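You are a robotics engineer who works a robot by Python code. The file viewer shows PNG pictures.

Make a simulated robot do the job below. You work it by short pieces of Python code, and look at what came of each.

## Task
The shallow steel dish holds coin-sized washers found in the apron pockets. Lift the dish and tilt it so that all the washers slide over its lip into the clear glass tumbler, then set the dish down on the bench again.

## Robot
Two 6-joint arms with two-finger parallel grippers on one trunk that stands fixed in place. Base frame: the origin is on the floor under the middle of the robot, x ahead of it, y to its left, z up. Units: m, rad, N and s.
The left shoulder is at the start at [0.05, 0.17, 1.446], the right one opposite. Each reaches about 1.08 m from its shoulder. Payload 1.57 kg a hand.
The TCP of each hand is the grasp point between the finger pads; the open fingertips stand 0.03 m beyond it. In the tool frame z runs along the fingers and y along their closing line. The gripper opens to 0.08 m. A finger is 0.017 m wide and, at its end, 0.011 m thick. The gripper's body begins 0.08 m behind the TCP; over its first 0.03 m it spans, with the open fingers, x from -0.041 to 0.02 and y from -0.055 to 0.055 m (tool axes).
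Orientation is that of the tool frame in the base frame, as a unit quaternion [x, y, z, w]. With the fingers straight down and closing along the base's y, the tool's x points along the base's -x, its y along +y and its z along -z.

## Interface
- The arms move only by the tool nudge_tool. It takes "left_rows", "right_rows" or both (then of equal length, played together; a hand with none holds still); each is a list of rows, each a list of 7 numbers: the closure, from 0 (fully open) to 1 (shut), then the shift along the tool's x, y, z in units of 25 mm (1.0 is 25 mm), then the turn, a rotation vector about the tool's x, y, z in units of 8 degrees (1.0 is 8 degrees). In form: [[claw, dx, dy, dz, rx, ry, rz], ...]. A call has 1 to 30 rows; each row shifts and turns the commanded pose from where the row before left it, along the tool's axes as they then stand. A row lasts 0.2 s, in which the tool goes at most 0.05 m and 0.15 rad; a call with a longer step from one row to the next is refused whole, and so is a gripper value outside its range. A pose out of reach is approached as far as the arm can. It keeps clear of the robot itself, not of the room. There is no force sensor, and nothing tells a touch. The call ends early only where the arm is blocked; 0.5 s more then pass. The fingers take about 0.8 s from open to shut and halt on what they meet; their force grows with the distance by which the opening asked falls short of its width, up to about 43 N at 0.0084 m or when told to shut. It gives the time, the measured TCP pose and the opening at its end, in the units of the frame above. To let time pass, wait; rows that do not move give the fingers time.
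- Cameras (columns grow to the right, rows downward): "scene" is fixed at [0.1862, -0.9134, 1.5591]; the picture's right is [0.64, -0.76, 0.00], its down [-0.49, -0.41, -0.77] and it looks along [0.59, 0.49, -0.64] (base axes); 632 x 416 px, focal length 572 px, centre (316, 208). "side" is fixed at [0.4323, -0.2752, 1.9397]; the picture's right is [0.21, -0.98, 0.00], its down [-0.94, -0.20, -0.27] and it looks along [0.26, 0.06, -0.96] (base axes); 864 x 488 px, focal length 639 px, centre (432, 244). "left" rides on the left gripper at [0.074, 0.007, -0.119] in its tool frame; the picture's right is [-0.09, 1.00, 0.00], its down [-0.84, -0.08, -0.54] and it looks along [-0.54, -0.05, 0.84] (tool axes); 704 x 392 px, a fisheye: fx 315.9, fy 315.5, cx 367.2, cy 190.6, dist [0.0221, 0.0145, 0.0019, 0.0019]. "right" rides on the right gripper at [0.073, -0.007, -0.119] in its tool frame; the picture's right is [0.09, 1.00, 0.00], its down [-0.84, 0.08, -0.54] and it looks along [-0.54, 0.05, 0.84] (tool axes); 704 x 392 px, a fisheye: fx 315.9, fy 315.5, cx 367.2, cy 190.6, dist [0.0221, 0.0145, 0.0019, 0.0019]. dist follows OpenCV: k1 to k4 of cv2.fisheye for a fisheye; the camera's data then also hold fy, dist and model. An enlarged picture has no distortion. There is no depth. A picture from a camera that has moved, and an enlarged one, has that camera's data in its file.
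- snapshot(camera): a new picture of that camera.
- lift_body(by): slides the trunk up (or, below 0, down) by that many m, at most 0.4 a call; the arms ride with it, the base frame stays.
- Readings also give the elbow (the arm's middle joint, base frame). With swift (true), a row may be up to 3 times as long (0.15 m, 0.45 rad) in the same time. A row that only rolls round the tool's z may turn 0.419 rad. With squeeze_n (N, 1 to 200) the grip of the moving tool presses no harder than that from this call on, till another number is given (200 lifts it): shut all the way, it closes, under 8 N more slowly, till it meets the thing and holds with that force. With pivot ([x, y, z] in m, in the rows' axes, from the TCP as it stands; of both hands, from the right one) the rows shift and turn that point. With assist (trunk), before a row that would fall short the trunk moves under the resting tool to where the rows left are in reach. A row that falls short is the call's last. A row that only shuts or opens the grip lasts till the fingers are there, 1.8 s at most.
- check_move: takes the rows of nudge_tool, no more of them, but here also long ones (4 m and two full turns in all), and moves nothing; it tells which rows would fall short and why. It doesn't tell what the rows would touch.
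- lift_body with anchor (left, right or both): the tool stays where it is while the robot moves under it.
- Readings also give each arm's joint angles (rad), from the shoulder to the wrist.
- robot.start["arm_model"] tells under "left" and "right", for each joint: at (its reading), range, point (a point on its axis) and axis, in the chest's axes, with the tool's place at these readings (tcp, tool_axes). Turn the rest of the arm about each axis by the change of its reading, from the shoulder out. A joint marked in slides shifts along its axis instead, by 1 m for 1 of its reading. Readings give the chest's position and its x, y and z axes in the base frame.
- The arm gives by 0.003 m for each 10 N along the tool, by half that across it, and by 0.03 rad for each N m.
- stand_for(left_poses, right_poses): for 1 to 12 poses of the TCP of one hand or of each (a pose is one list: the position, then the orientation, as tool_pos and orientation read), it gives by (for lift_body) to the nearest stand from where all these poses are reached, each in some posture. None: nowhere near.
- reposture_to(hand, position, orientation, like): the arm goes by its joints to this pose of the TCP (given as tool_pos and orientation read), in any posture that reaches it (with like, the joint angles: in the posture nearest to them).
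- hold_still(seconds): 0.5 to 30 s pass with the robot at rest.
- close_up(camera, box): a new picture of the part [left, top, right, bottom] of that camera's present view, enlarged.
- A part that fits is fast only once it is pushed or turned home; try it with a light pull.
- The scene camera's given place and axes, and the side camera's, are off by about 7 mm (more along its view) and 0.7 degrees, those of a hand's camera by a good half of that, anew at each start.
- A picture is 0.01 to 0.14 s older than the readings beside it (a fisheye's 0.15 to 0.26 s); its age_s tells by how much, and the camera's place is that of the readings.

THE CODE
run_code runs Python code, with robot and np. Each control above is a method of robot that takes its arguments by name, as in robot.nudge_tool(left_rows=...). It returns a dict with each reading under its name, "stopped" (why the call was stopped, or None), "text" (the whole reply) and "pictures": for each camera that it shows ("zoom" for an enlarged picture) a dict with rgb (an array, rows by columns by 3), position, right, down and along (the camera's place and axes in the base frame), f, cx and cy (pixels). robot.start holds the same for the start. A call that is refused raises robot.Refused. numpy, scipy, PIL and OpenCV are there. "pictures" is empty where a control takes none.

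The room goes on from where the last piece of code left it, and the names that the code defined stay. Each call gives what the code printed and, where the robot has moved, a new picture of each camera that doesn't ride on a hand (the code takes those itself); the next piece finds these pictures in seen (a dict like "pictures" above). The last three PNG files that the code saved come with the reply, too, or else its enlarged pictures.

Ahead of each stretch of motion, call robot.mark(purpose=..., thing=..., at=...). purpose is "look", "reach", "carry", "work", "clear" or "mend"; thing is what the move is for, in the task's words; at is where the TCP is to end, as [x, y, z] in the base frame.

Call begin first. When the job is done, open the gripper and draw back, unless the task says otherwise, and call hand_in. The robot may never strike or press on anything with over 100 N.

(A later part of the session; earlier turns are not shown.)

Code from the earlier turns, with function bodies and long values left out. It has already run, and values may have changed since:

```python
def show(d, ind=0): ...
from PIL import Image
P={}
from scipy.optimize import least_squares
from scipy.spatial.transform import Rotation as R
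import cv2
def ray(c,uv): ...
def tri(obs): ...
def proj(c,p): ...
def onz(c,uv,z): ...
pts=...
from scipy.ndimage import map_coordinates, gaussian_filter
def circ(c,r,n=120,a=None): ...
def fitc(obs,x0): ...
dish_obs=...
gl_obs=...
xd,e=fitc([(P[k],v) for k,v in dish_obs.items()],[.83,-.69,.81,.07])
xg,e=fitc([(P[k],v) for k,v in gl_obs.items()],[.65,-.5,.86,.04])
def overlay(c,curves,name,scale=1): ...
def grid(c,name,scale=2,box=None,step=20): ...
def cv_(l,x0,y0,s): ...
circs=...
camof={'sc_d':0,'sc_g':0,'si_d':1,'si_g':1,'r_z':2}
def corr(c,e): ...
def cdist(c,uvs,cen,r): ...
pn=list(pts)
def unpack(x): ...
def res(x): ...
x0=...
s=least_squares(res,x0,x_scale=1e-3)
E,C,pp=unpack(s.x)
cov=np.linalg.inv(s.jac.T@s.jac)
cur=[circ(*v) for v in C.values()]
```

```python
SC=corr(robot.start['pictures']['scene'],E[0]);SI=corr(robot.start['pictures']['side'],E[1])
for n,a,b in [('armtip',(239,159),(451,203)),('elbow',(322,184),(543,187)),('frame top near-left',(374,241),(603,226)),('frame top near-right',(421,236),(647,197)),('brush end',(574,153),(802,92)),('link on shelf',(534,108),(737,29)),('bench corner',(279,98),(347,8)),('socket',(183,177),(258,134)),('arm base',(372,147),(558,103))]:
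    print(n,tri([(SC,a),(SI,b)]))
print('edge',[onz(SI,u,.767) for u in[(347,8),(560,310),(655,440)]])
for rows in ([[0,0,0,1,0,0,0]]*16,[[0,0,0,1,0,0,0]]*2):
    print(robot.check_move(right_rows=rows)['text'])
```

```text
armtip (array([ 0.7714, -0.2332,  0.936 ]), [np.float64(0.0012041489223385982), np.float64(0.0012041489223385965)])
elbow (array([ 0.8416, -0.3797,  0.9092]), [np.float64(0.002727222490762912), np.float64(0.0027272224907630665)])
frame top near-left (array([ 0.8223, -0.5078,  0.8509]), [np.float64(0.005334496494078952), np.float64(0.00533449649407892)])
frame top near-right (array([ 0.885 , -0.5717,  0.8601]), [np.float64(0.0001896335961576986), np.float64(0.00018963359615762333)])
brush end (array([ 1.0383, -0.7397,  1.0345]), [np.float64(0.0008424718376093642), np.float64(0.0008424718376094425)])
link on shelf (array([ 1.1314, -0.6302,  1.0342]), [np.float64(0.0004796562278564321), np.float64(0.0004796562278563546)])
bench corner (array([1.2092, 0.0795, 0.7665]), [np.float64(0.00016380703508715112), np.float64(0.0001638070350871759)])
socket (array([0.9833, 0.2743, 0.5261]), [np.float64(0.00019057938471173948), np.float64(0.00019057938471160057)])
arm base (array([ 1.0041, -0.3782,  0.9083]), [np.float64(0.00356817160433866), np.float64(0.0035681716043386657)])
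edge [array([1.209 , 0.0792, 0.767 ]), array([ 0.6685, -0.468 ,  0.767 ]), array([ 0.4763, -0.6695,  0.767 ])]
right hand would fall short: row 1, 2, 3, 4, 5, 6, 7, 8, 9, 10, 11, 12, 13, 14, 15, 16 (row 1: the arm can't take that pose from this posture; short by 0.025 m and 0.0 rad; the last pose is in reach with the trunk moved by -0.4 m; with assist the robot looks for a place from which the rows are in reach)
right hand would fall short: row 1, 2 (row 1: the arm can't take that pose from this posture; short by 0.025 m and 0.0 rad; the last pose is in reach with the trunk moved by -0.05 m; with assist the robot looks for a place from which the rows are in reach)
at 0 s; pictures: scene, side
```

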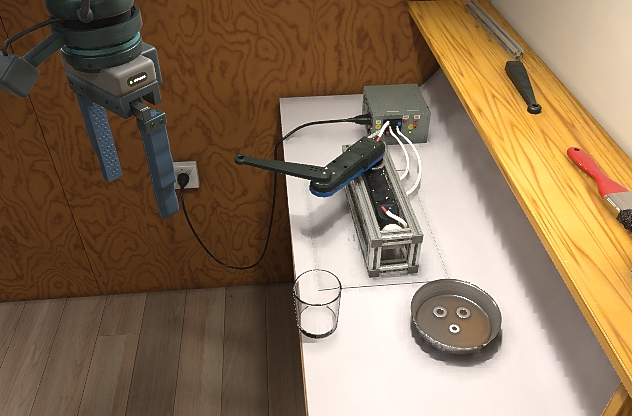

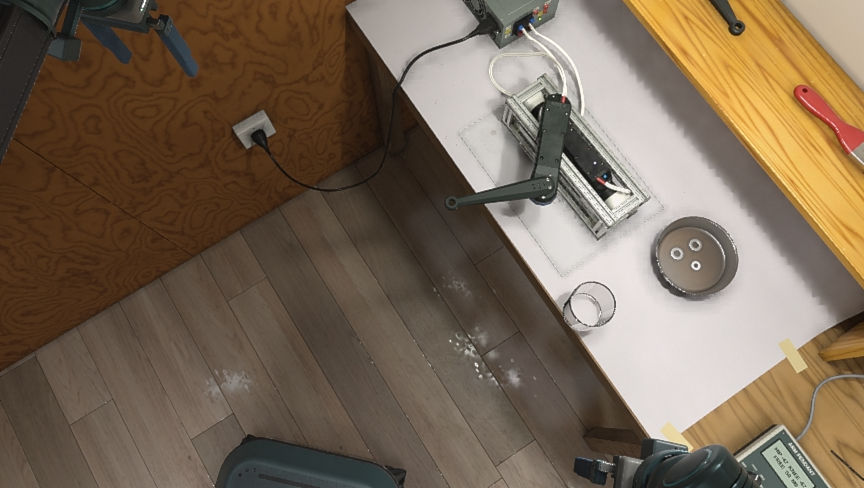

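```python
fl={'sc_d':cv_([(640,88),(780,122),(900,178),(1020,262),(1105,350)],100,40,3),'si_d':cv_([(500,56),(680,92),(800,160),(900,262),(985,395),(1000,530)],200,40,2.5)}
cen=np.array(C['rim'][0])
f=least_squares(lambda x:np.concatenate([cdist(corr(P[k],E[camof[k]]),v,[cen[0],cen[1],x[0]],x[1]) for k,v in fl.items()]),[.805,.071],x_scale=1e-3)
print('flare',f.x,np.std(f.fun),np.degrees(np.arctan2(f.x[1]-.0632,f.x[0]-.7797)))
m=np.array([.711,-.703,0]);t=np.array([.703,.711,0])
print('shelf edge m.p',[onz(SI,u,1.025)@m for u in[(628,3),(860,286)]],[onz(SC,u,1.025)@m for u in[(410,5),(630,370)]])
SH=np.array([.049,-.170]);LT=.22
def Rz(a): return R.from_rotvec([0,0,a]).as_matrix()
def Rv(v): return R.from_rotvec(v).as_matrix()
def ik(p,Rm,prev=None):
    W=p-LT*Rm[:,2];d=W[:2]-SH;az=np.arctan2(d[1],d[0]);rho=np.hypot(*d)
    # tool = Rz(az) Rx(roll) Ry(-pitch) * R0 * Rz(q7); R0: tool z along arm, x down
    M=Rz(-az)@Rm
    z=M[:,2];pitch=-np.arccos(np.clip(z[0],-1,1));roll=np.arctan2(z[1],-z[2])
    R0=np.array([[0,0,1],[0,1,0],[-1,0,0.]])
    B=(Rv([roll,0,0])@Rv([0,-pitch,0])@R0).T@M
    return np.array([-az,rho,roll,pitch,np.arctan2(B[1,0],B[0,0])]),W
def pose(r): return np.array(r['right_tool_pos']),R.from_quat(r['right_orientation']).as_matrix()
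print(ik(*pose(robot.start)))
def grasp(cen,az,lean=np.radians(19),rt=.0655,ztip=-.0235):
    e=np.array([np.cos(az),np.sin(az),0]);up=np.array([0,0,1.])
    z=-np.sin(lean)*e-np.cos(lean)*up;y=-np.cos(lean)*e+np.sin(lean)*up;x=np.cross(y,z)
    tip=np.array(cen)+rt*e+ztip*up
    return tip-.03*z,np.stack([x,y,z],1)
G=np.array(C['grim'][0])
for azd in(195,205):
  pg,Rg=grasp(cen,np.radians(azd));print('grasp',azd,pg,Rg[:,0],ik(pg,Rg))
  for psi,yaw in((90,0),(90,-10),(75,10),(60,20),(90,15)):
    d0=np.radians(azd-180+psi);dd=np.array([np.cos(d0),np.sin(d0),0]);lip=Rg.T@(cen+.075*dd-pg)
    print(' psi',psi,'yaw',yaw,'pour az',azd-180+psi+yaw)
    for th in(0,40,75,90,105,120):
        Rm=Rz(np.radians(yaw))@Rv(np.cross([0,0,1],dd)*np.radians(th))@Rg
        p=G+[0,0,.015]-Rm@lip;q,W=ik(p,Rm);print('   ',th,q,W)
```

```text
flare [0.8071 0.0715] 1.5300883352420718 16.847183154407713
shelf edge m.p [np.float64(1.134136685234099), np.float64(1.1276818328770273)] [np.float64(1.1417587895382988), np.float64(1.1447747896549758)]
(array([ 0.7151,  0.4859, -0.0028, -1.571 , -0.7151]), array([ 0.4158, -0.4886,  1.4442]))
grasp 195 [ 0.7418 -0.7101  0.8136] [-0.2588  0.9659  0.    ] (array([ 0.7304,  0.8373,  0.2807, -1.3918,  0.5532]), array([ 0.6727, -0.7286,  1.0216]))
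 psi 90 yaw 0 pour az 105
    0 [ 0.7283  0.6719  0.2803 -1.3912  0.5553] [ 0.5505 -0.6172  1.0857]
    40 [ 0.5735  0.5494 -0.2258 -0.8378  0.7008] [ 0.5105 -0.4681  1.0841]
    75 [ 0.4222  0.4756 -1.1173 -0.5927  1.2736] [ 0.4829 -0.3649  1.0004]
    90 [ 0.3772  0.4592 -1.5708 -0.6002  1.5708] [ 0.4759 -0.3391  0.9478]
    105 [ 0.3556  0.4521 -1.9853 -0.6531  1.8199] [ 0.4728 -0.3274  0.8902]
    120 [ 0.3613  0.4539 -2.3539 -0.7344  2.0213] [ 0.4736 -0.3305  0.8313]
 psi 90 yaw -10 pour az 95
    0 [ 0.7196  0.6437  0.2437 -1.3436  0.736 ] [ 0.5331 -0.5943  1.0857]
    40 [ 0.5216  0.5429 -0.4072 -0.9088  0.9819] [ 0.5197 -0.4405  1.0841]
    75 [ 0.3416  0.4897 -1.2323 -0.8286  1.4242] [ 0.5104 -0.3341  1.0004]
    90 [ 0.291   0.4792 -1.5708 -0.8609  1.5708] [ 0.508  -0.3075  0.9478]
    105 [ 0.2672  0.4748 -1.8888 -0.8991  1.6858] [ 0.507  -0.2954  0.8902]
    120 [ 0.2735  0.476  -2.1987 -0.9352  1.7919] [ 0.5073 -0.2985  0.8313]
 psi 75 yaw 10 pour az 100
    0 [ 0.7535  0.6909  0.3094 -1.4495  0.362 ] [ 0.5528 -0.6427  1.0857]
    40 [ 0.5806  0.5686 -0.2273 -0.9257  0.5145] [ 0.5245 -0.4819  1.1086]
    75 [ 0.3924  0.4909 -1.0609 -0.7317  1.0149] [ 0.5026 -0.3577  1.0371]
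    90 [ 0.3271  0.4723 -1.4471 -0.7519  1.2321] [ 0.4962 -0.3217  0.9858]
    105 [ 0.2854  0.4621 -1.8005 -0.7998  1.4013] [ 0.4924 -0.3001  0.9269]
    120 [ 0.2737  0.4595 -2.1294 -0.8546  1.539 ] [ 0.4914 -0.2942  0.8643]
 psi 60 yaw 20 pour az 95
    0 [ 0.7711  0.7113  0.3261 -1.5096  0.1788] [ 0.5591 -0.6657  1.0857]
    40 [ 0.5805  0.5922 -0.2421 -1.0233  0.3454] [ 0.5442 -0.4948  1.1313]
    75 [ 0.3593  0.5156 -1.0264 -0.8886  0.7873] [ 0.5316 -0.3513  1.0713]
    90 [ 0.2764  0.4975 -1.3659 -0.9275  0.9471] [ 0.5277 -0.3058  1.0213]
    105 [ 0.2166  0.4873 -1.6761 -0.9826  1.0554] [ 0.5249 -0.2747  0.9611]
    120 [ 0.1879  0.4832 -1.9685 -1.0287  1.1325] [ 0.5237 -0.2602  0.8949]
 psi 90 yaw 15 pour az 120
    0 [ 0.7269  0.715   0.3159 -1.4681  0.3039] [ 0.5832 -0.6452  1.0857]
    40 [ 0.6417  0.5705  0.0818 -0.8136  0.2513] [ 0.506  -0.5115  1.0841]
    75 [ 0.5527  0.4742 -0.5407 -0.2895  0.6466] [ 0.4526 -0.4189  1.0004]
    90 [ 0.5246  0.4509 -1.5708 -0.191   1.5708] [ 0.4393 -0.3958  0.9478]
    105 [ 0.5108  0.4404 -2.4894 -0.313   2.3782] [ 0.4332 -0.3853  0.8902]
    120 [ 0.5145  0.4432 -2.8626 -0.5141  2.638 ] [ 0.4348 -0.3881  0.8313]
grasp 205 [ 0.7463 -0.7224  0.8136] [-0.4226  0.9063 -0.    ] (array([ 0.7445,  0.8599,  0.3083, -1.4467,  0.3707]), array([ 0.6814, -0.7527,  1.0216]))
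 psi 90 yaw 0 pour az 115
    0 [ 0.7292  0.7007  0.3065 -1.4421  0.3854] [ 0.5715 -0.6368  1.0857]
    40 [ 0.6207  0.5621 -0.021  -0.8103  0.4005] [ 0.5063 -0.4969  1.0841]
    75 [ 0.5092  0.472  -0.8356 -0.3735  0.958 ] [ 0.4611 -0.4001  1.0004]
    90 [ 0.4745  0.4506 -1.5708 -0.3283  1.5708] [ 0.4498 -0.3759  0.9478]
    105 [ 0.4576  0.4411 -2.2263 -0.4131  2.0974] [ 0.4447 -0.3649  0.8902]
    120 [ 0.4621  0.4436 -2.6465 -0.5672  2.3863] [ 0.446  -0.3678  0.8313]
 psi 90 yaw -10 pour az 105
    0 [ 0.7283  0.6719  0.2803 -1.3912  0.5553] [ 0.5505 -0.6172  1.0857]
    40 [ 0.5735  0.5494 -0.2258 -0.8378  0.7008] [ 0.5105 -0.4681  1.0841]
    75 [ 0.4222  0.4756 -1.1173 -0.5927  1.2736] [ 0.4829 -0.3649  1.0004]
    90 [ 0.3772  0.4592 -1.5708 -0.6002  1.5708] [ 0.4759 -0.3391  0.9478]
    105 [ 0.3556  0.4521 -1.9853 -0.6531  1.8199] [ 0.4728 -0.3274  0.8902]
    120 [ 0.3613  0.4539 -2.3539 -0.7344  2.0213] [ 0.4736 -0.3305  0.8313]
 psi 75 yaw 10 pour az 110
    0 [ 0.7484  0.7223  0.3247 -1.5024  0.2003] [ 0.5783 -0.6615  1.0857]
    40 [ 0.6201  0.5817 -0.0618 -0.8946  0.2459] [ 0.5224 -0.5081  1.1086]
    75 [ 0.4718  0.4831 -0.8583 -0.5223  0.7665] [ 0.4793 -0.3895  1.0371]
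    90 [ 0.4173  0.457  -1.3908 -0.49    1.1635] [ 0.4668 -0.3552  0.9858]
    105 [ 0.3815  0.442  -1.8946 -0.539   1.5202] [ 0.4593 -0.3346  0.9269]
    120 [ 0.3713  0.4381 -2.3088 -0.6363  1.7811] [ 0.4572 -0.3289  0.8643]
 psi 60 yaw 20 pour az 105
    0 [ 0.7603  0.7445  0.3315 -1.5626  0.0237] [ 0.5885 -0.6831  1.0857]
    40 [ 0.6118  0.6048 -0.1129 -0.9868  0.1053] [ 0.5441 -0.5173  1.1313]
    75 [ 0.4268  0.5029 -0.8873 -0.6899  0.5911] [ 0.5068 -0.3782  1.0713]
    90 [ 0.3525  0.4752 -1.3101 -0.6835  0.8671] [ 0.495  -0.3341  1.0213]
    105 [ 0.2969  0.4579 -1.7024 -0.7295  1.0952] [ 0.4869 -0.3039  0.9611]
    120 [ 0.2695  0.4504 -2.0534 -0.7965  1.2702] [ 0.4831 -0.2899  0.8949]
 psi 90 yaw 15 pour az 130
    0 [ 0.7178  0.7429  0.3279 -1.5206  0.1466] [ 0.6086 -0.6586  1.0857]
    40 [ 0.6775  0.5909  0.2713 -0.8508 -0.0291] [ 0.5094 -0.5404  1.0841]
    75 [ 0.6349  0.4865  0.3923 -0.268  -0.3183] [ 0.4407 -0.4585  1.0004]
    90 [ 0.6212  0.4606  1.5708 -0.0802 -1.5708] [ 0.4236 -0.4381  0.9478]
    105 [ 0.6145  0.4489  2.8198 -0.2609 -2.8963] [ 0.4158 -0.4288  0.8902]
    120 [ 0.6163  0.4519  2.9185 -0.5061 -3.0735] [ 0.4178 -0.4312  0.8313]
at 0 s; pictures: none, as the robot has not moved
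```

```python
from scipy.spatial.transform import Slerp
def ease(n):
    s=np.linspace(0,1,n+1)[1:];return s*s*(3-2*s)
def rows_from(p,Rm,poses,claws):
    rows=[]
    for (q,Q),c in zip(poses,claws):
        rows.append([float(c),*map(float,Rm.T@(q-p)/.025),*map(float,R.from_matrix(Rm.T@Q).as_rotvec()/np.radians(8))]);p,Rm=q,Q
    return rows
def wpath(p0,R0,p1,R1,n):
    W0=p0-LT*R0[:,2];W1=p1-LT*R1[:,2];W1[2]=W0[2]
    sl=Slerp([0,1],R.from_matrix([R0,R1]));out=[]
    for s in ease(n):
        Q=sl(s).as_matrix();out.append((W0+(W1-W0)*s+LT*Q[:,2],Q))
    return out
def lim(rows):
    a=np.array(rows);return np.linalg.norm(a[:,1:4],axis=1).max()*.025,np.linalg.norm(a[:,4:],axis=1).max()*np.radians(8)
def brief(r):
    print({k:r[k] for k in('time','stopped','right_tool_pos','right_orientation','right_gripper_width','right_joint angles','chest position')})
AZ=np.radians(195)
pg,Rg=grasp(cen,AZ)
p0,R0=pose(robot.start)
path=wpath(p0,R0,pg,Rg,15)
rows=rows_from(p0,R0,path,.45*ease(15));print(lim(rows),path[-1][0])
ck=robot.check_move(right_rows=rows);print(ck['text'])
if 'short' not in ck['text'] or 'no row' in ck['text'].lower():
    robot.mark(purpose='reach',thing='steel dish',at=[float(v) for v in pg])
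    r=robot.nudge_tool(right_rows=rows);brief(r);cmd=path[-1]
    P['h1']=robot.snapshot(camera='right')['pictures']['right'];Image.fromarray(P['h1']['rgb']).save('a.png')
```

```text
(np.float64(0.03975992689255869), np.float64(0.13430906746397325)) [ 0.7418 -0.7101  1.2362]
every row is in reach
{'time': 3.9, 'stopped': None, 'right_tool_pos': [0.7415, -0.7106, 1.2362], 'right_orientation': [0.601, 0.782, 0.131, 0.099], 'right_gripper_width': 0.0438, 'right_joint angles': [0.731, 0.0, 0.223, 0.211, 0.283, -1.391, 0.552], 'chest position': [0.002, -0.0013, 1.4456]}
at 4 s; pictures: scene, side, a.png
```

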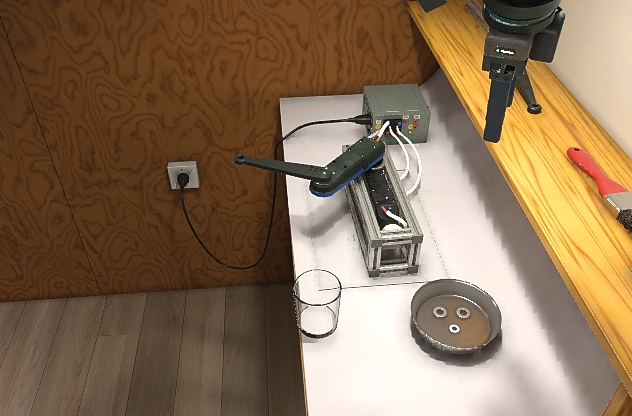

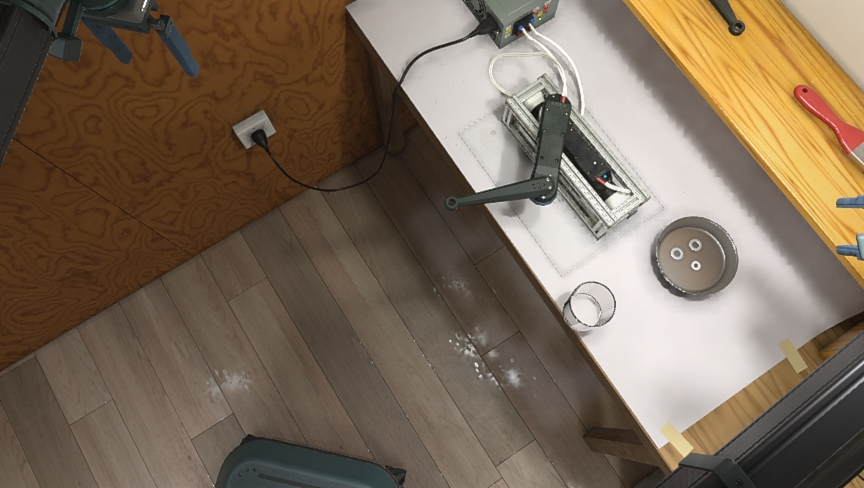

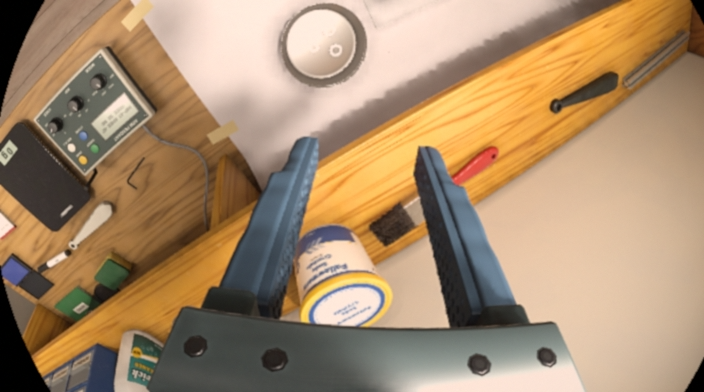

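```python
P['h1z']=robot.close_up(camera='right',box=[265,0,385,100])['pictures']['zoom']
print(P['h1z']['rgb'].shape)
overlay(corr(P['h1z'],np.zeros(6)),[circ(*C['rim']),circ(*C['floor'])],'a.png')
Image.fromarray(P['h1z']['rgb']).save('b.png')
print('shelf foot',onz(SI,(825,355),.767), 'wrist',ik(*cmd)[1])
def fray(c,uv):
    K=np.array([[c['f'],0,c['cx']],[0,c['fy'],c['cy']],[0,0,1]]);x,y=cv2.fisheye.undistortPoints(np.array([[uv]],float),K,np.array(c['dist']))[0,0]
    d=np.array(c['along'])+x*np.array(c['right'])+y*np.array(c['down']);return np.array(c['position']),d/np.linalg.norm(d)
for uv in[(400,128),(320,166),(240,212),(500,75)]:
    o,d=fray(P['h1'],uv);q=o+d*(1.025-o[2])/d[2];print(q,q@m)
```

```text
(704, 704, 3)
shelf foot [ 0.6908 -0.9539  0.767 ] wrist [ 0.6727 -0.7286  1.4442]
[ 0.8751 -0.7393  1.025 ] 1.1418826044358812
[ 0.7926 -0.8069  1.025 ] 1.1308441693116849
[ 0.7092 -0.8847  1.025 ] 1.1261857980962924
[ 0.9888 -0.6298  1.025 ] 1.145794248745757
at 4 s; pictures: a.png, b.png
```

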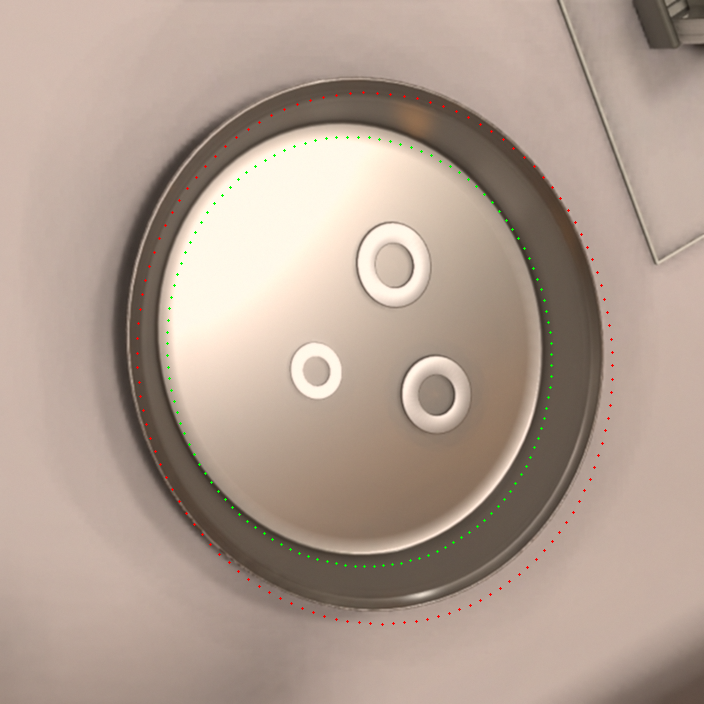

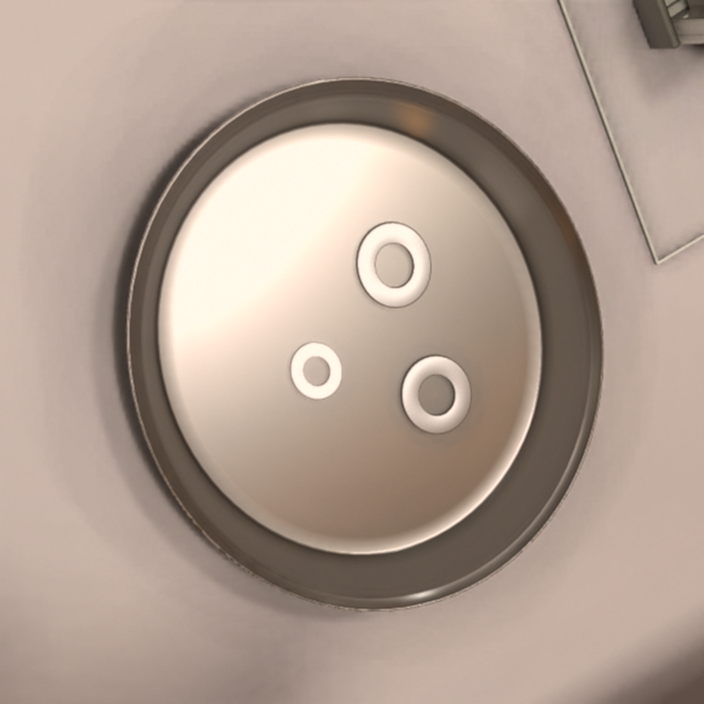

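```python
r=robot.lift_body(by=-0.35);brief(r);print(r['left_tool_pos'])
P['h2']=robot.snapshot(camera='right')['pictures']['right'];Image.fromarray(P['h2']['rgb']).save('a.png')
```

```text
{'time': 8.2, 'stopped': None, 'right_tool_pos': [0.742, -0.7097, 0.8857], 'right_orientation': [0.601, 0.782, 0.132, 0.099], 'right_gripper_width': 0.0438, 'right_joint angles': [0.733, 0.0, 0.223, 0.211, 0.284, -1.393, 0.552], 'chest position': [0.0017, -0.0009, 1.0958]}
[0.7938, 0.1696, 0.8739]
at 8 s; pictures: scene, side, a.png
```

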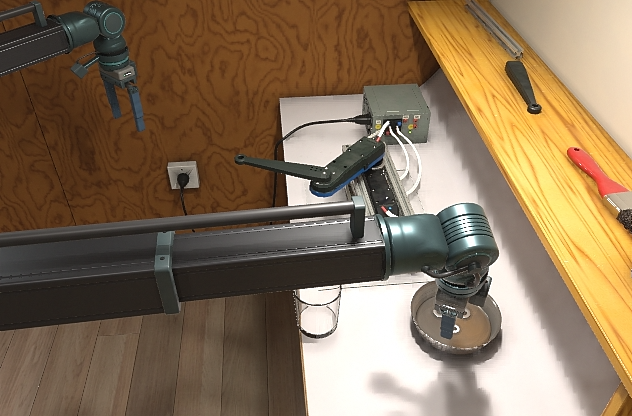

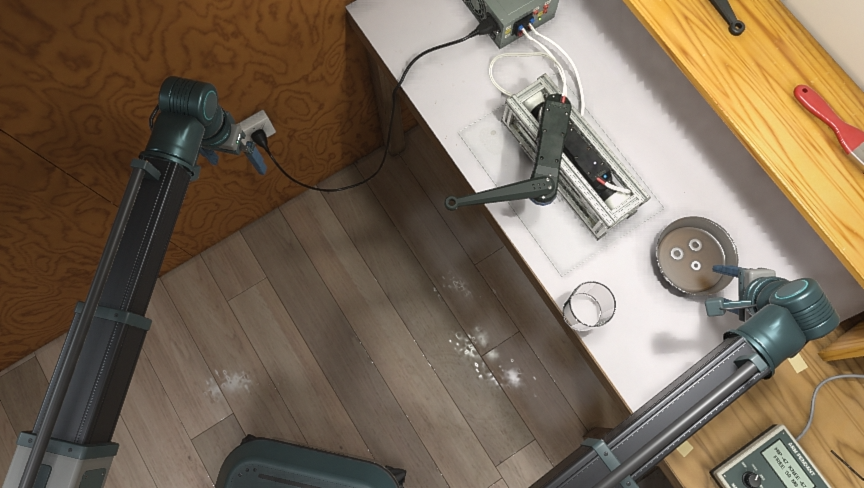

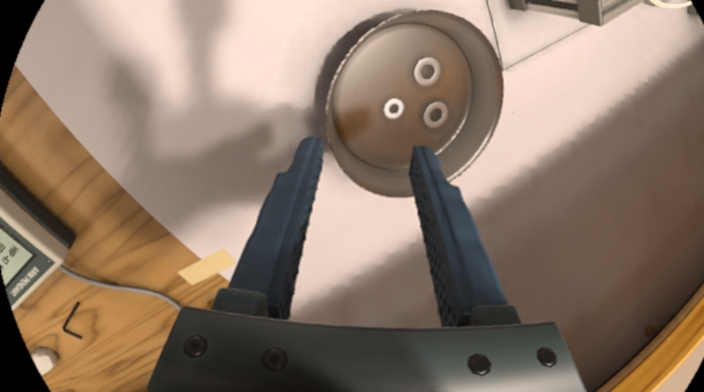

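```python
P['h2z']=robot.close_up(camera='right',box=[310,0,520,210])['pictures']['zoom']
overlay(P['h2z'],[circ(*C['rim']),circ(*C['floor'])],'a.png')
grid(P['h2z'],'b.png',1.5,None,40)
P['si_h2']=robot.close_up(camera='side',box=[680,240,800,330])['pictures']['zoom'];Image.fromarray(P['si_h2']['rgb']).save('c.png')
```

```text
at 8 s; pictures: a.png, b.png, c.png
```

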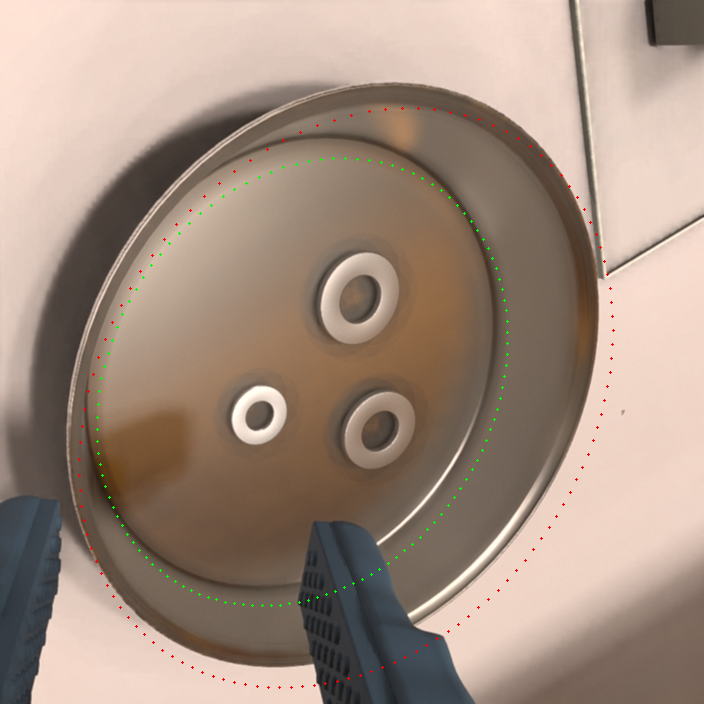

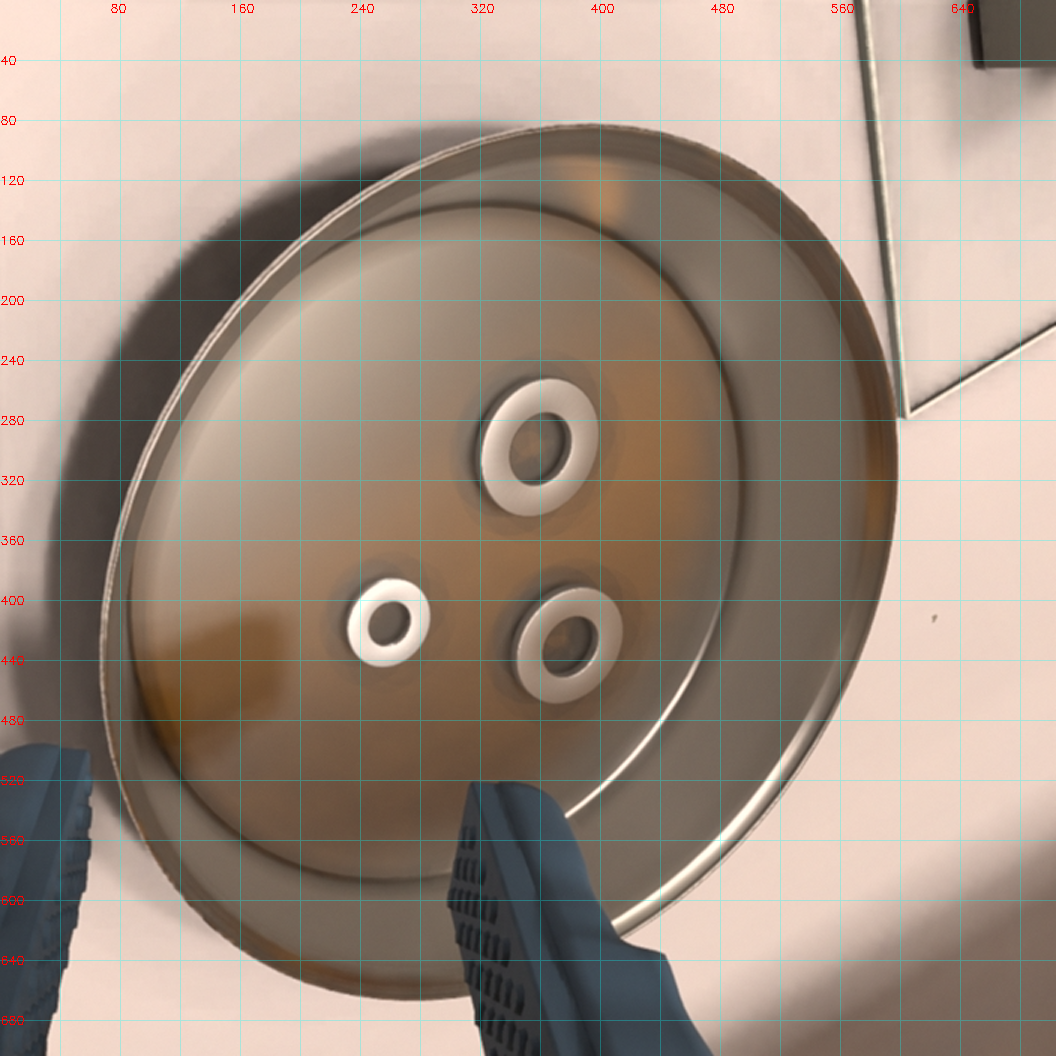

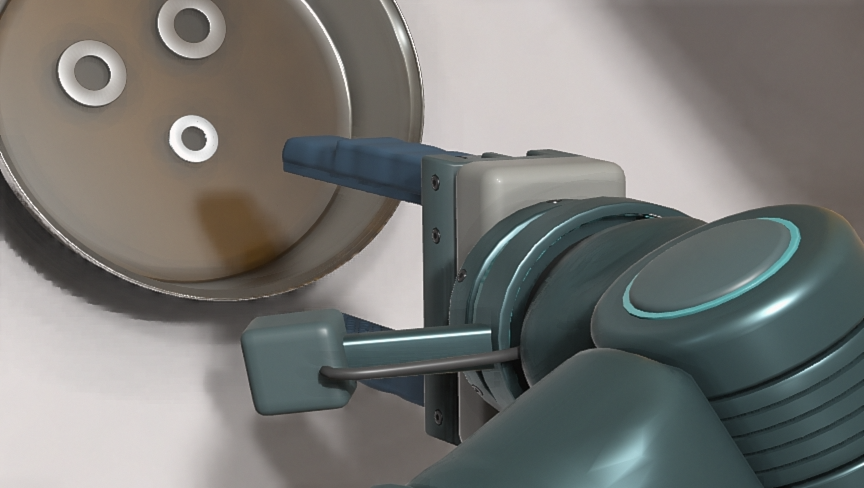

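```python
circs['rim']['h1z']=[(127,335),(140,250),(180,171),(250,107),(358,77),(450,97),(530,158),(585,250),(604,355),(590,450),(540,540),(470,591),(375,611),(280,590),(200,530),(150,450)]
circs['floor']['h1z']=[(159,320),(180,230),(240,157),(340,123),(440,152),(510,228),(543,345),(520,455),(455,527),(360,554),(260,525),(190,447)]
circs['rim']['h2z']=cv_([(100,660),(120,520),(180,375),(300,237),(420,162),(590,124),(720,152),(840,267),(898,460),(870,620),(800,755),(720,850),(640,922),(420,1000),(300,978),(180,892),(120,780)],0,0,1.5)
circs['floor']['h2z']=cv_([(128,600),(360,229),(490,203),(600,226),(700,325),(743,480),(720,605),(660,722),(580,808),(375,880),(260,855),(180,778)],0,0,1.5)
pts['A']+= [('h1z',(394,265)),('h2z',(360,298))]
pts['B']+= [('h1z',(436.5,394.5)),('h2z',(379.5,429.5))]
pts['C']+= [('h1z',(316.5,371)),('h2z',(259.5,415))]
pts['pc2']+= [('h1z',(657,263)),('h2z',(604,277))]
pts['speck']+= [('h2z',(623,412))]
camof.update(h1z=2,h2z=2)
def hcorr(c,e):
    B=np.stack([c['right'],c['down'],c['along']],1)
    return corr(c,np.r_[B@e[:3],B@e[3:]])
ph2,Rh2=pose(r)
def getcam(k,E):
    i=camof[k];return hcorr(P[k],E[2]) if i==2 else corr(P[k],E[i])
def res(x):
    E,C,pp=unpack(x);out=[]
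    cams={k:getcam(k,E) for k in camof}
    for n,o in circs.items():
        for k,uvs in o.items(): out+=list(cdist(cams[k],uvs,*C[n])/(2 if n!='gfoot' else 3))
    for n,p in zip(pn,pp):
        for k,uv in pts[n]: out+=list((proj(cams[k],p)[0]-uv)/(1.5 if n in 'ABC' else 3))
    for i in range(3):
        s=1 if i<2 else .55
        out+=list(E[i,:3]/(.005*s))+list(E[i,3:]/(.008*s))
    out+=[(pp[0,2]-pp[1,2])/.0005,(pp[0,2]-pp[2,2])/.001,(pp[3,2]-pp[4,2])/.0005]
    return np.array(out)
s2=least_squares(res,s.x,x_scale=1e-3);E,C,pp=unpack(s2.x)
print(np.std(s2.fun));print(E);
for k,v in C.items():print(k,np.array(v[0]),round(v[1],4))
print(dict(zip(pn,pp)))
cov=np.linalg.inv(s2.jac.T@s2.jac);print(np.sqrt(np.diag(cov))[18:32])
def tips(p,Rm,w): return np.array([p+Rm@[x,y*w/2,.03] for y in(-1,1) for x in np.linspace(-.0085,.0085,7)])
cur=[circ(*C['rim']),tips(ph2,Rh2,.0438),circ(*C['floor'])]
overlay(getcam('h2z',E),cur,'a.png');overlay(corr(P['si_h2'],E[1]),cur,'b.png');
```

```text
0.5208244439997904
[[-0.0031  0.0041 -0.0035 -0.0006  0.0011 -0.0031]
 [-0.0032  0.0038  0.0072  0.0006  0.005   0.0048]
 [ 0.0032  0.0002  0.0027  0.0033  0.0015  0.0005]]
rim [ 0.8174 -0.6867  0.7996] 0.0756
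floor [ 0.8174 -0.6867  0.7704] 0.0639
foot [ 0.8174 -0.6867  0.7708] 0.0654
grim [ 0.6741 -0.5012  0.8508] 0.0401
gfoot [ 0.6741 -0.5012  0.7596] 0.0346
{'A': array([ 0.8209, -0.6582,  0.7743]), 'B': array([ 0.8454, -0.6903,  0.7744]), 'C': array([ 0.8051, -0.6957,  0.7741]), 'pc1': array([ 0.7335, -0.4547,  0.7598]), 'pc2': array([ 0.9117, -0.628 ,  0.7598]), 'speck': array([ 0.9531, -0.6634,  0.7577])}
[0.0011 0.0009 0.0024 0.0002 0.0025 0.0002 0.0034 0.0016 0.0015 0.0007
 0.0026 0.0002 0.0035 0.0009]
at 8 s; pictures: a.png, b.png
```

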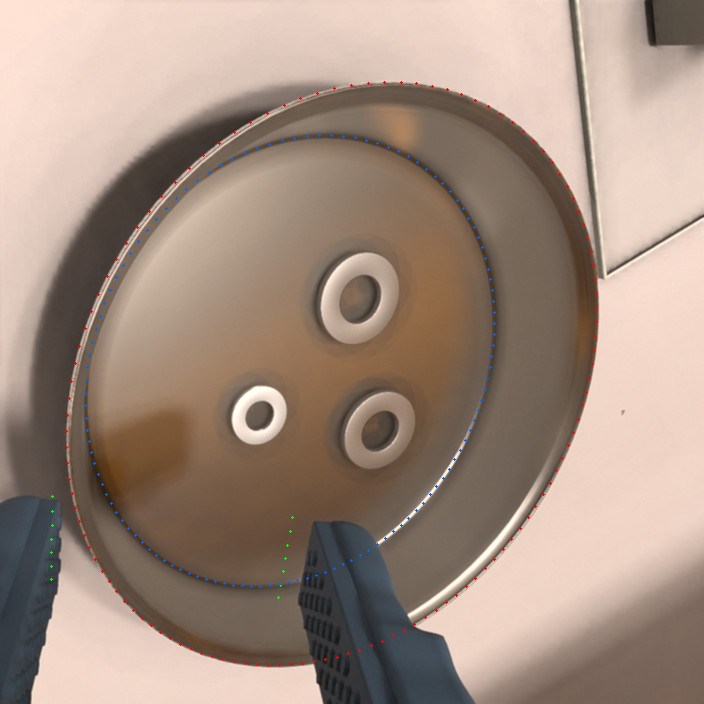

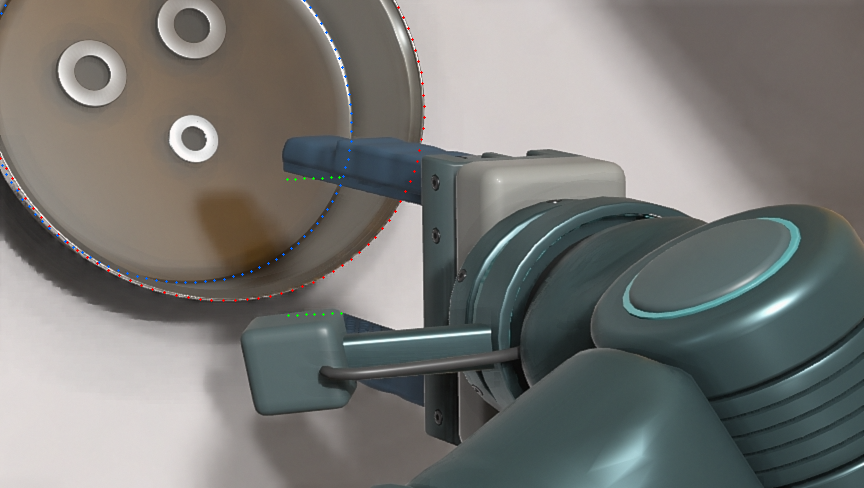

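```python
camof['si_h2']=1
def res3(x):
    out=list(res(x[:-3]));E,_,_=unpack(x[:-3]);sb,hw,tz=x[-3:]
    w=.0219+sb
    c=getcam('h2z',E)
    for q,uv in[([hw,-w,tz],(61,501)),([hw,w,tz],(314,522)),([-hw,w,tz],(299,598))]:
        out+=list((proj(c,ph2+Rh2@q)[0]-uv)/2.5)
    out+=list((proj(getcam('si_h2',E),ph2+Rh2@[hw,w,tz])[0]-(283,170))/4)
    out+=[sb/.002,(hw-.008)/.001,(tz-.03)/.001]
    return np.array(out)
s3=least_squares(res3,np.r_[s2.x,0,.008,.03],x_scale=1e-3);E,C,pp=unpack(s3.x[:-3])
print(np.std(s3.fun),s3.x[-3:],s3.fun[-11:]);print(E);
for k,v in C.items():print(k,np.array(v[0]),round(v[1],4))
print(dict(zip(pn,pp)))
cov=np.linalg.inv(s3.jac.T@s3.jac);print(np.sqrt(np.diag(cov))[18:32])
cen=np.array(C['rim'][0]);G=np.array(C['grim'][0])
pg,Rg=grasp(cen,AZ,rt=.0662,ztip=-.024);print(pg,pg-ph2)
e=np.array([np.cos(AZ),np.sin(AZ),0]);print('radial',(pg-ph2)@e,'tang',(pg-ph2)@Rg[:,0])
```

```text
0.5865417941756097 [0.0011 0.008  0.0312] [-1.4219 -0.3259 -0.927   0.3316 -0.8287  0.704   1.5382 -0.0179  0.5579
  0.0462  1.2077]
[[-0.0023  0.0043 -0.0058 -0.001   0.003  -0.0027]
 [-0.0025  0.0004  0.0051  0.0022  0.0075  0.0075]
 [ 0.0005 -0.0008  0.0054  0.0057  0.0043 -0.0027]]
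rim [ 0.8161 -0.6868  0.7965] 0.0755
floor [ 0.8161 -0.6868  0.7673] 0.0638
foot [ 0.8161 -0.6868  0.7686] 0.0657
grim [ 0.6726 -0.5019  0.8487] 0.0401
gfoot [ 0.6726 -0.5019  0.7581] 0.0348
{'A': array([ 0.8195, -0.6584,  0.7713]), 'B': array([ 0.8441, -0.6903,  0.7714]), 'C': array([ 0.8038, -0.6959,  0.7711]), 'pc1': array([ 0.7319, -0.4553,  0.757 ]), 'pc2': array([ 0.91  , -0.6278,  0.757 ]), 'speck': array([ 0.9529, -0.6631,  0.7533])}
[0.0009 0.0007 0.0018 0.0002 0.0018 0.0002 0.0031 0.0016 0.0013 0.0007
 0.0022 0.0002 0.0032 0.0009]
[ 0.7427 -0.7065  0.8009] [ 0.0007  0.0032 -0.0848]
radial -0.0015559783472944954 tang 0.0029237847284798403
at 8 s; pictures: none, as the robot has not moved
```

```python
robot.mark(purpose='reach',thing='steel dish',at=[0.7427,-0.7065,0.8025])
r=robot.lift_body(by=-0.083);brief(r)
P['h3']=robot.snapshot(camera='right')['pictures']['right'];Image.fromarray(P['h3']['rgb']).save('a.png')
P['h3z']=robot.close_up(camera='right',box=[310,20,600,310])['pictures']['zoom'];camof['h3z']=2
overlay(getcam('h3z',E),[circ(*C['rim']),tips(*pose(r),.0438),circ(*C['floor'])],'b.png')
P['sc3']=robot.close_up(camera='scene',box=[390,250,520,370])['pictures']['zoom'];camof['sc3']=0
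overlay(getcam('sc3',E),[tips(*pose(r),.0438)],'c.png');
```

```text
{'time': 9.7, 'stopped': None, 'right_tool_pos': [0.7418, -0.7103, 0.8012], 'right_orientation': [0.601, 0.782, 0.133, 0.099], 'right_gripper_width': 0.0438, 'right_joint angles': [0.733, 0.0, 0.223, 0.211, 0.284, -1.393, 0.552], 'chest position': [0.0024, -0.0014, 1.0126]}
at 10 s; pictures: scene, side, a.png, b.png, c.png
```

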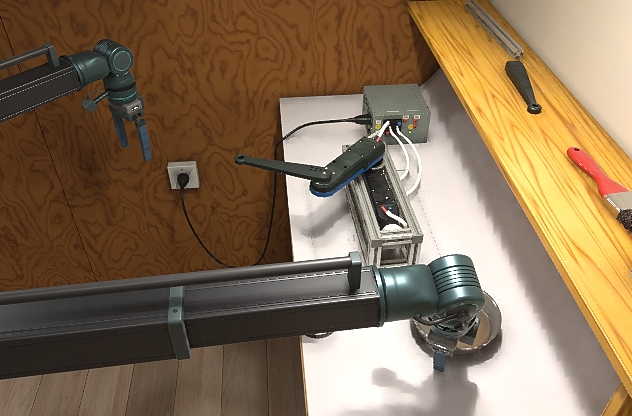

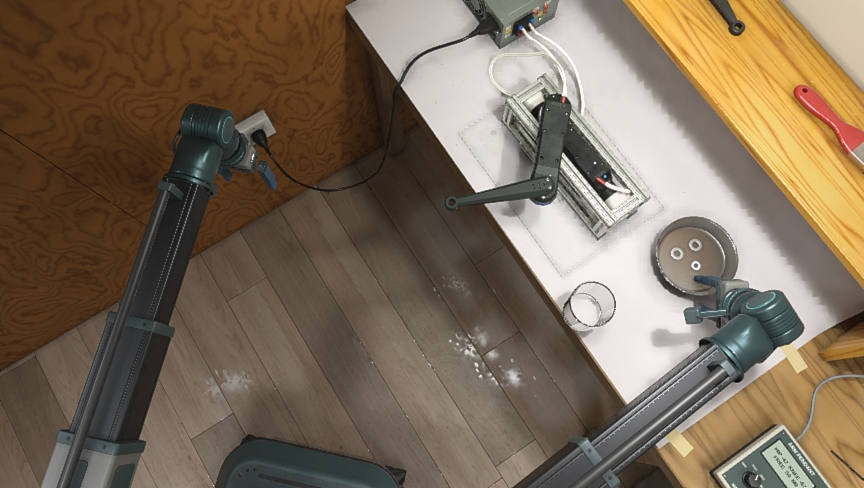

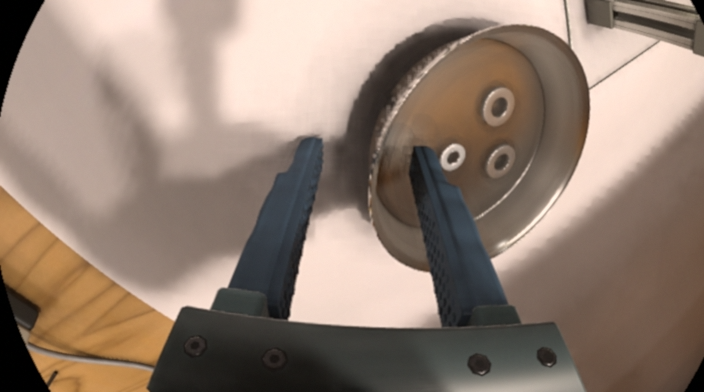

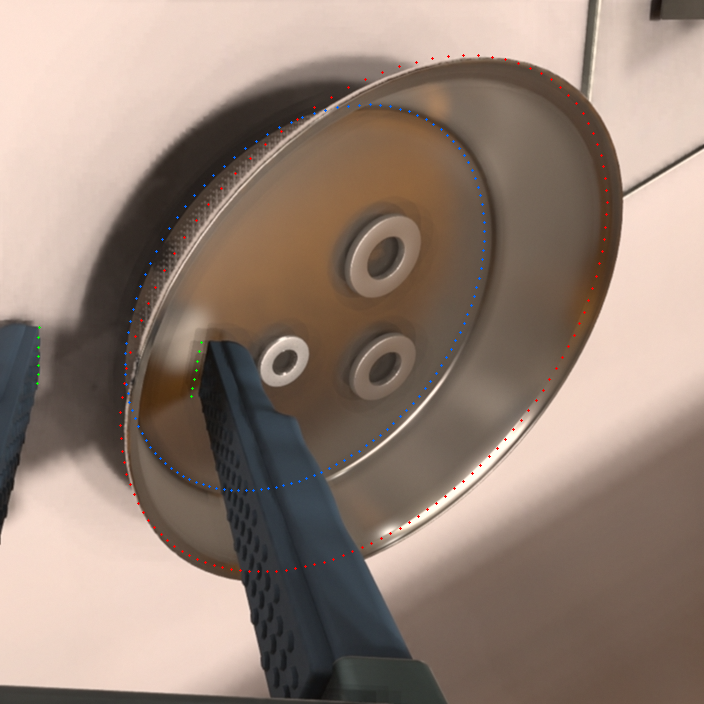

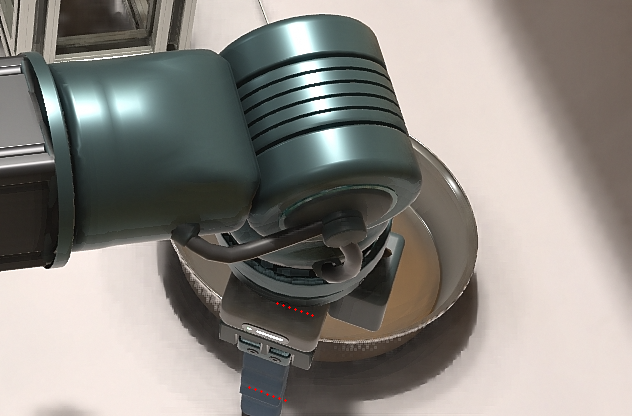

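```python
ph3,Rh3=pose(r)
def refine(c,cen_,rad,angs,w=12,mode='edge'):
    g=gaussian_filter(c['rgb'].astype(float).mean(2),1.0);out=[]
    for a in angs:
        q=proj(c,circ(cen_,rad,a=np.array([a-.01,a,a+.01])));t_=q[2]-q[0];n=np.array([t_[1],-t_[0]]);n/=np.linalg.norm(n)
        if n@(q[1]-proj(c,cen_)[0])<0:n=-n
        s_=np.arange(-w,w+.1,.25);pr=q[1]+s_[:,None]*n;v=map_coordinates(g,[pr[:,1],pr[:,0]],order=1)
        i=np.argmax(np.gradient(v)) if mode=='edge' else np.argmin(v);out.append(tuple(pr[i]))
    return out
circs['rim']['h3z']=[(125,420),(137,360),(190,255),(260,168),(340,101),(420,67),(490,58),(560,76),(605,128),(622,205),(605,300),(550,400),(480,478),(400,538),(230,579),(180,560),(140,500)]
circs['floor']['h3z']=[(370,106),(430,117),(478,168),(495,240),(483,315),(445,385),(390,442),(335,477),(205,488),(160,460),(139,418)]
pts['A']+=[('h3z',(383,255))];pts['B']+=[('h3z',(384,366))];pts['C']+=[('h3z',(284.5,361))]
s4=least_squares(res3,s3.x,x_scale=1e-3);E,C,pp=unpack(s4.x[:-3])
print(np.std(s4.fun),s4.x[-3:],s4.fun[-11:]);print(E);
for k,v in C.items():print(k,np.array(v[0]),round(v[1],4))
print(dict(zip(pn,pp)))
cen=np.array(C['rim'][0]);G=np.array(C['grim'][0])
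tip=ph3+Rh3@[0,0,.03];print('tip',tip,'r',(tip-cen)@e,'tang',(tip-cen)@Rg[:,0],'over floor',tip[2]-C['floor'][0][2])
im=overlay(getcam('h3z',E),[circ(*C['rim']),tips(*pose(r),.0438),circ(*C['floor'])],'b.png')
```

```text
1.0388689134358202 [0.0013 0.008  0.0297] [-0.2869 -0.4786 -0.5509  0.1462 -0.3602  0.0114  0.7604 -1.0704  0.6425
  0.0188 -0.255 ]
[[ 0.0031  0.0067 -0.008  -0.0025  0.0027  0.0014]
 [ 0.     -0.0016 -0.0011  0.0004  0.0089  0.0073]
 [ 0.0004  0.0005  0.0018  0.0058  0.0027 -0.0033]]
rim [ 0.8121 -0.686   0.8049] 0.0743
floor [ 0.8121 -0.686   0.7761] 0.0629
foot [ 0.8121 -0.686   0.7764] 0.0644
grim [ 0.6707 -0.5034  0.8545] 0.0396
gfoot [ 0.6707 -0.5034  0.7644] 0.0343
{'A': array([ 0.8154, -0.658 ,  0.7793]), 'B': array([ 0.8399, -0.6895,  0.7794]), 'C': array([ 0.8   , -0.695 ,  0.7793]), 'pc1': array([ 0.7293, -0.4573,  0.7635]), 'pc2': array([ 0.9056, -0.6279,  0.7635]), 'speck': array([ 0.9457, -0.6626,  0.7621])}
tip [ 0.7512 -0.7076  0.7728] r 0.06437830785987932 tang -0.005108162065658316 over floor -0.0032413127438837286
at 10 s; pictures: b.png
```

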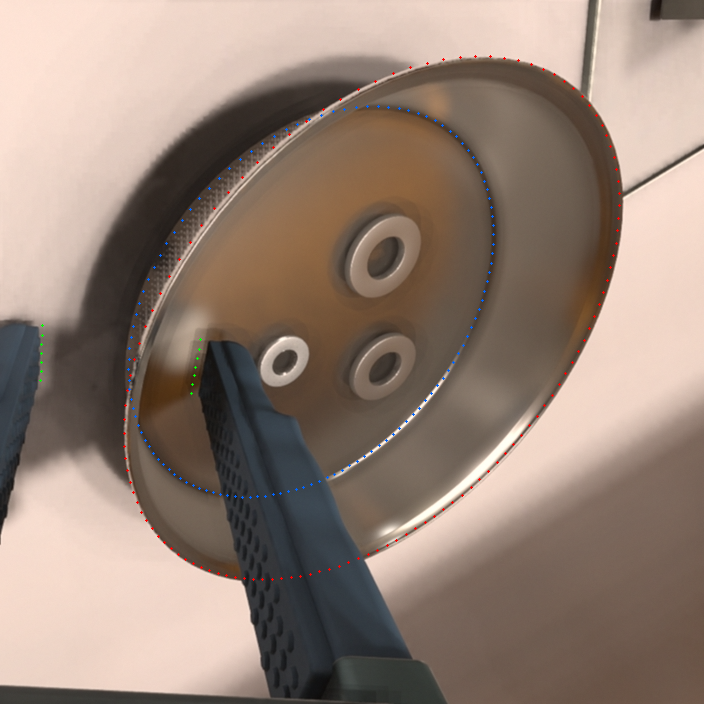

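```python
P['sc3b']=robot.close_up(camera='scene',box=[390,330,495,400])['pictures']['zoom'];camof['sc3b']=0
P['si3']=robot.close_up(camera='side',box=[640,235,784,316])['pictures']['zoom'];camof['si3']=1
Image.fromarray(P['sc3b']['rgb']).save('a.png');Image.fromarray(P['si3']['rgb']).save('b.png')
z=robot.close_up(camera='right',box=[270,90,480,220])['pictures']['zoom'];Image.fromarray(z['rgb']).save('c.png')
for k in('h1','h2','h3'): print(k,P[k]['position'],P[k]['along'],P[k]['right'])
i=0
for n,o in circs.items():
    for k,uvs in o.items(): print(n,k,np.round(s4.fun[i:i+len(uvs)],1));i+=len(uvs)
print(np.round(s4.fun[i:],1))
```

```text
h1 [ 0.6793 -0.6507  1.3463] [ 0.4494 -0.4384 -0.7783] [0.8857 0.3322 0.3243]
h2 [ 0.6786 -0.6509  0.9961] [ 0.4487 -0.4349 -0.7807] [0.8861 0.3307 0.325 ]
h3 [ 0.6787 -0.6508  0.9124] [ 0.4491 -0.4354 -0.7801] [0.8859 0.3304 0.3256]
rim sc_d [ 0.5  0.5  0.2  0.2  0.6  0.5  0.8 -0.1  0.5  0.1  0.1  0.8  0.1  0.3
  0.7  0.7  0.2 -0.3 -0.7 -0.9  0.3]
rim si_d [ 0.9  0.7  0.2 -0.4 -0.   0.4  0.5  0.1 -0.7 -0.7  0.4  0.9  0.1 -0.3
  0.2  0.4  0.8  0.8 -0.   0.3]
rim r_z [-0.6 -0.5 -0.6 -0.1 -0.   0.2  0.3  0.2  0.1  0.3  0.4 -0.2]
rim h1z [0.7 0.4 0.  0.3 1.1 1.7 1.2 1.1 1.2 2.1 3.2 2.1 0.7 0.9 0.9 0.8]
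rim h2z [ 0.9  1.1  2.4  1.5  0.5 -0.3 -0.8 -3.5 -2.  -3.  -4.6 -5.3 -3.3 -1.2
 -1.5 -0.7 -0.1]
rim h3z [-0.5 -1.5 -3.8 -3.3 -1.  -1.2 -0.9  0.9  0.8  1.6  2.1  0.7 -0.2  0.1
  1.5  1.9 -1.8]
floor sc_d [ 0.2  0.3  0.3 -0.4 -0.3 -0.6 -0.6 -0.3 -0.3 -0.7 -0.8]
floor si_d [ 0.8  0.5 -0.2 -0.1  0.2 -0.5 -0.3 -0.   0.5  0.2 -0.1 -0.  -0.1]
floor r_z [ 0.1  0.2  0.2  0.2 -0.1 -0.3 -0.1]
floor h1z [-0.5 -0.  -0.1  0.2  0.6  0.1  0.6  1.8  1.3  0.1  0.5 -0.6]
floor h2z [ 0.9  2.   0.  -0.2 -2.4 -1.9 -2.8 -2.6 -1.6 -1.3  1.   0.3]
floor h3z [-0.   0.5 -0.5  1.1  3.1  3.1  2.3  1.6 -1.  -0.3 -1.7]
foot sc_d [-0.8 -0.3 -0.2  0.2 -0.1  0.7]
foot r_z [ 0.4  0.7 -0.  -0.3]
grim sc_g [-0.3 -0.3 -0.1 -0.3]
grim si_g [ 0.2  0.2  0.3 -0. ]
grim r_z [-0.6  0.3  0.5 -0. ]
gfoot sc_g [-0.1  0.5 -0.2]
gfoot si_g [-0.1 -1.   0.6]
gfoot r_z [0.1 0.1 0.2]
[-0.2 -0.4 -0.3  0.4  0.6  0.1 -0.5  0.1  1.1  0.5 -0.7  0.  -0.3  0.3
 -0.8  0.6  0.7  0.  -0.3 -0.1  1.8  1.3 -1.2 -0.  -0.1 -0.6 -0.2  0.4
 -0.2 -0.2  1.2  1.1 -1.2 -0.6  0.6 -0.4 -0.5  0.3 -0.3 -0.2 -0.8  0.1
 -0.2 -0.4 -0.4  0.4  0.6  0.3 -0.1  0.7  0.2 -0.5  0.7  0.3  0.6  1.3
 -1.6 -0.3  0.3  0.2  0.  -0.3 -0.2  0.   1.1  0.9  0.2  0.2  0.7  1.3
  0.6 -0.7 -0.1  0.   0.  -0.3 -0.5 -0.6  0.1 -0.4  0.   0.8 -1.1  0.6
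  0.  -0.3]
at 10 s; pictures: a.png, b.png, c.png
```

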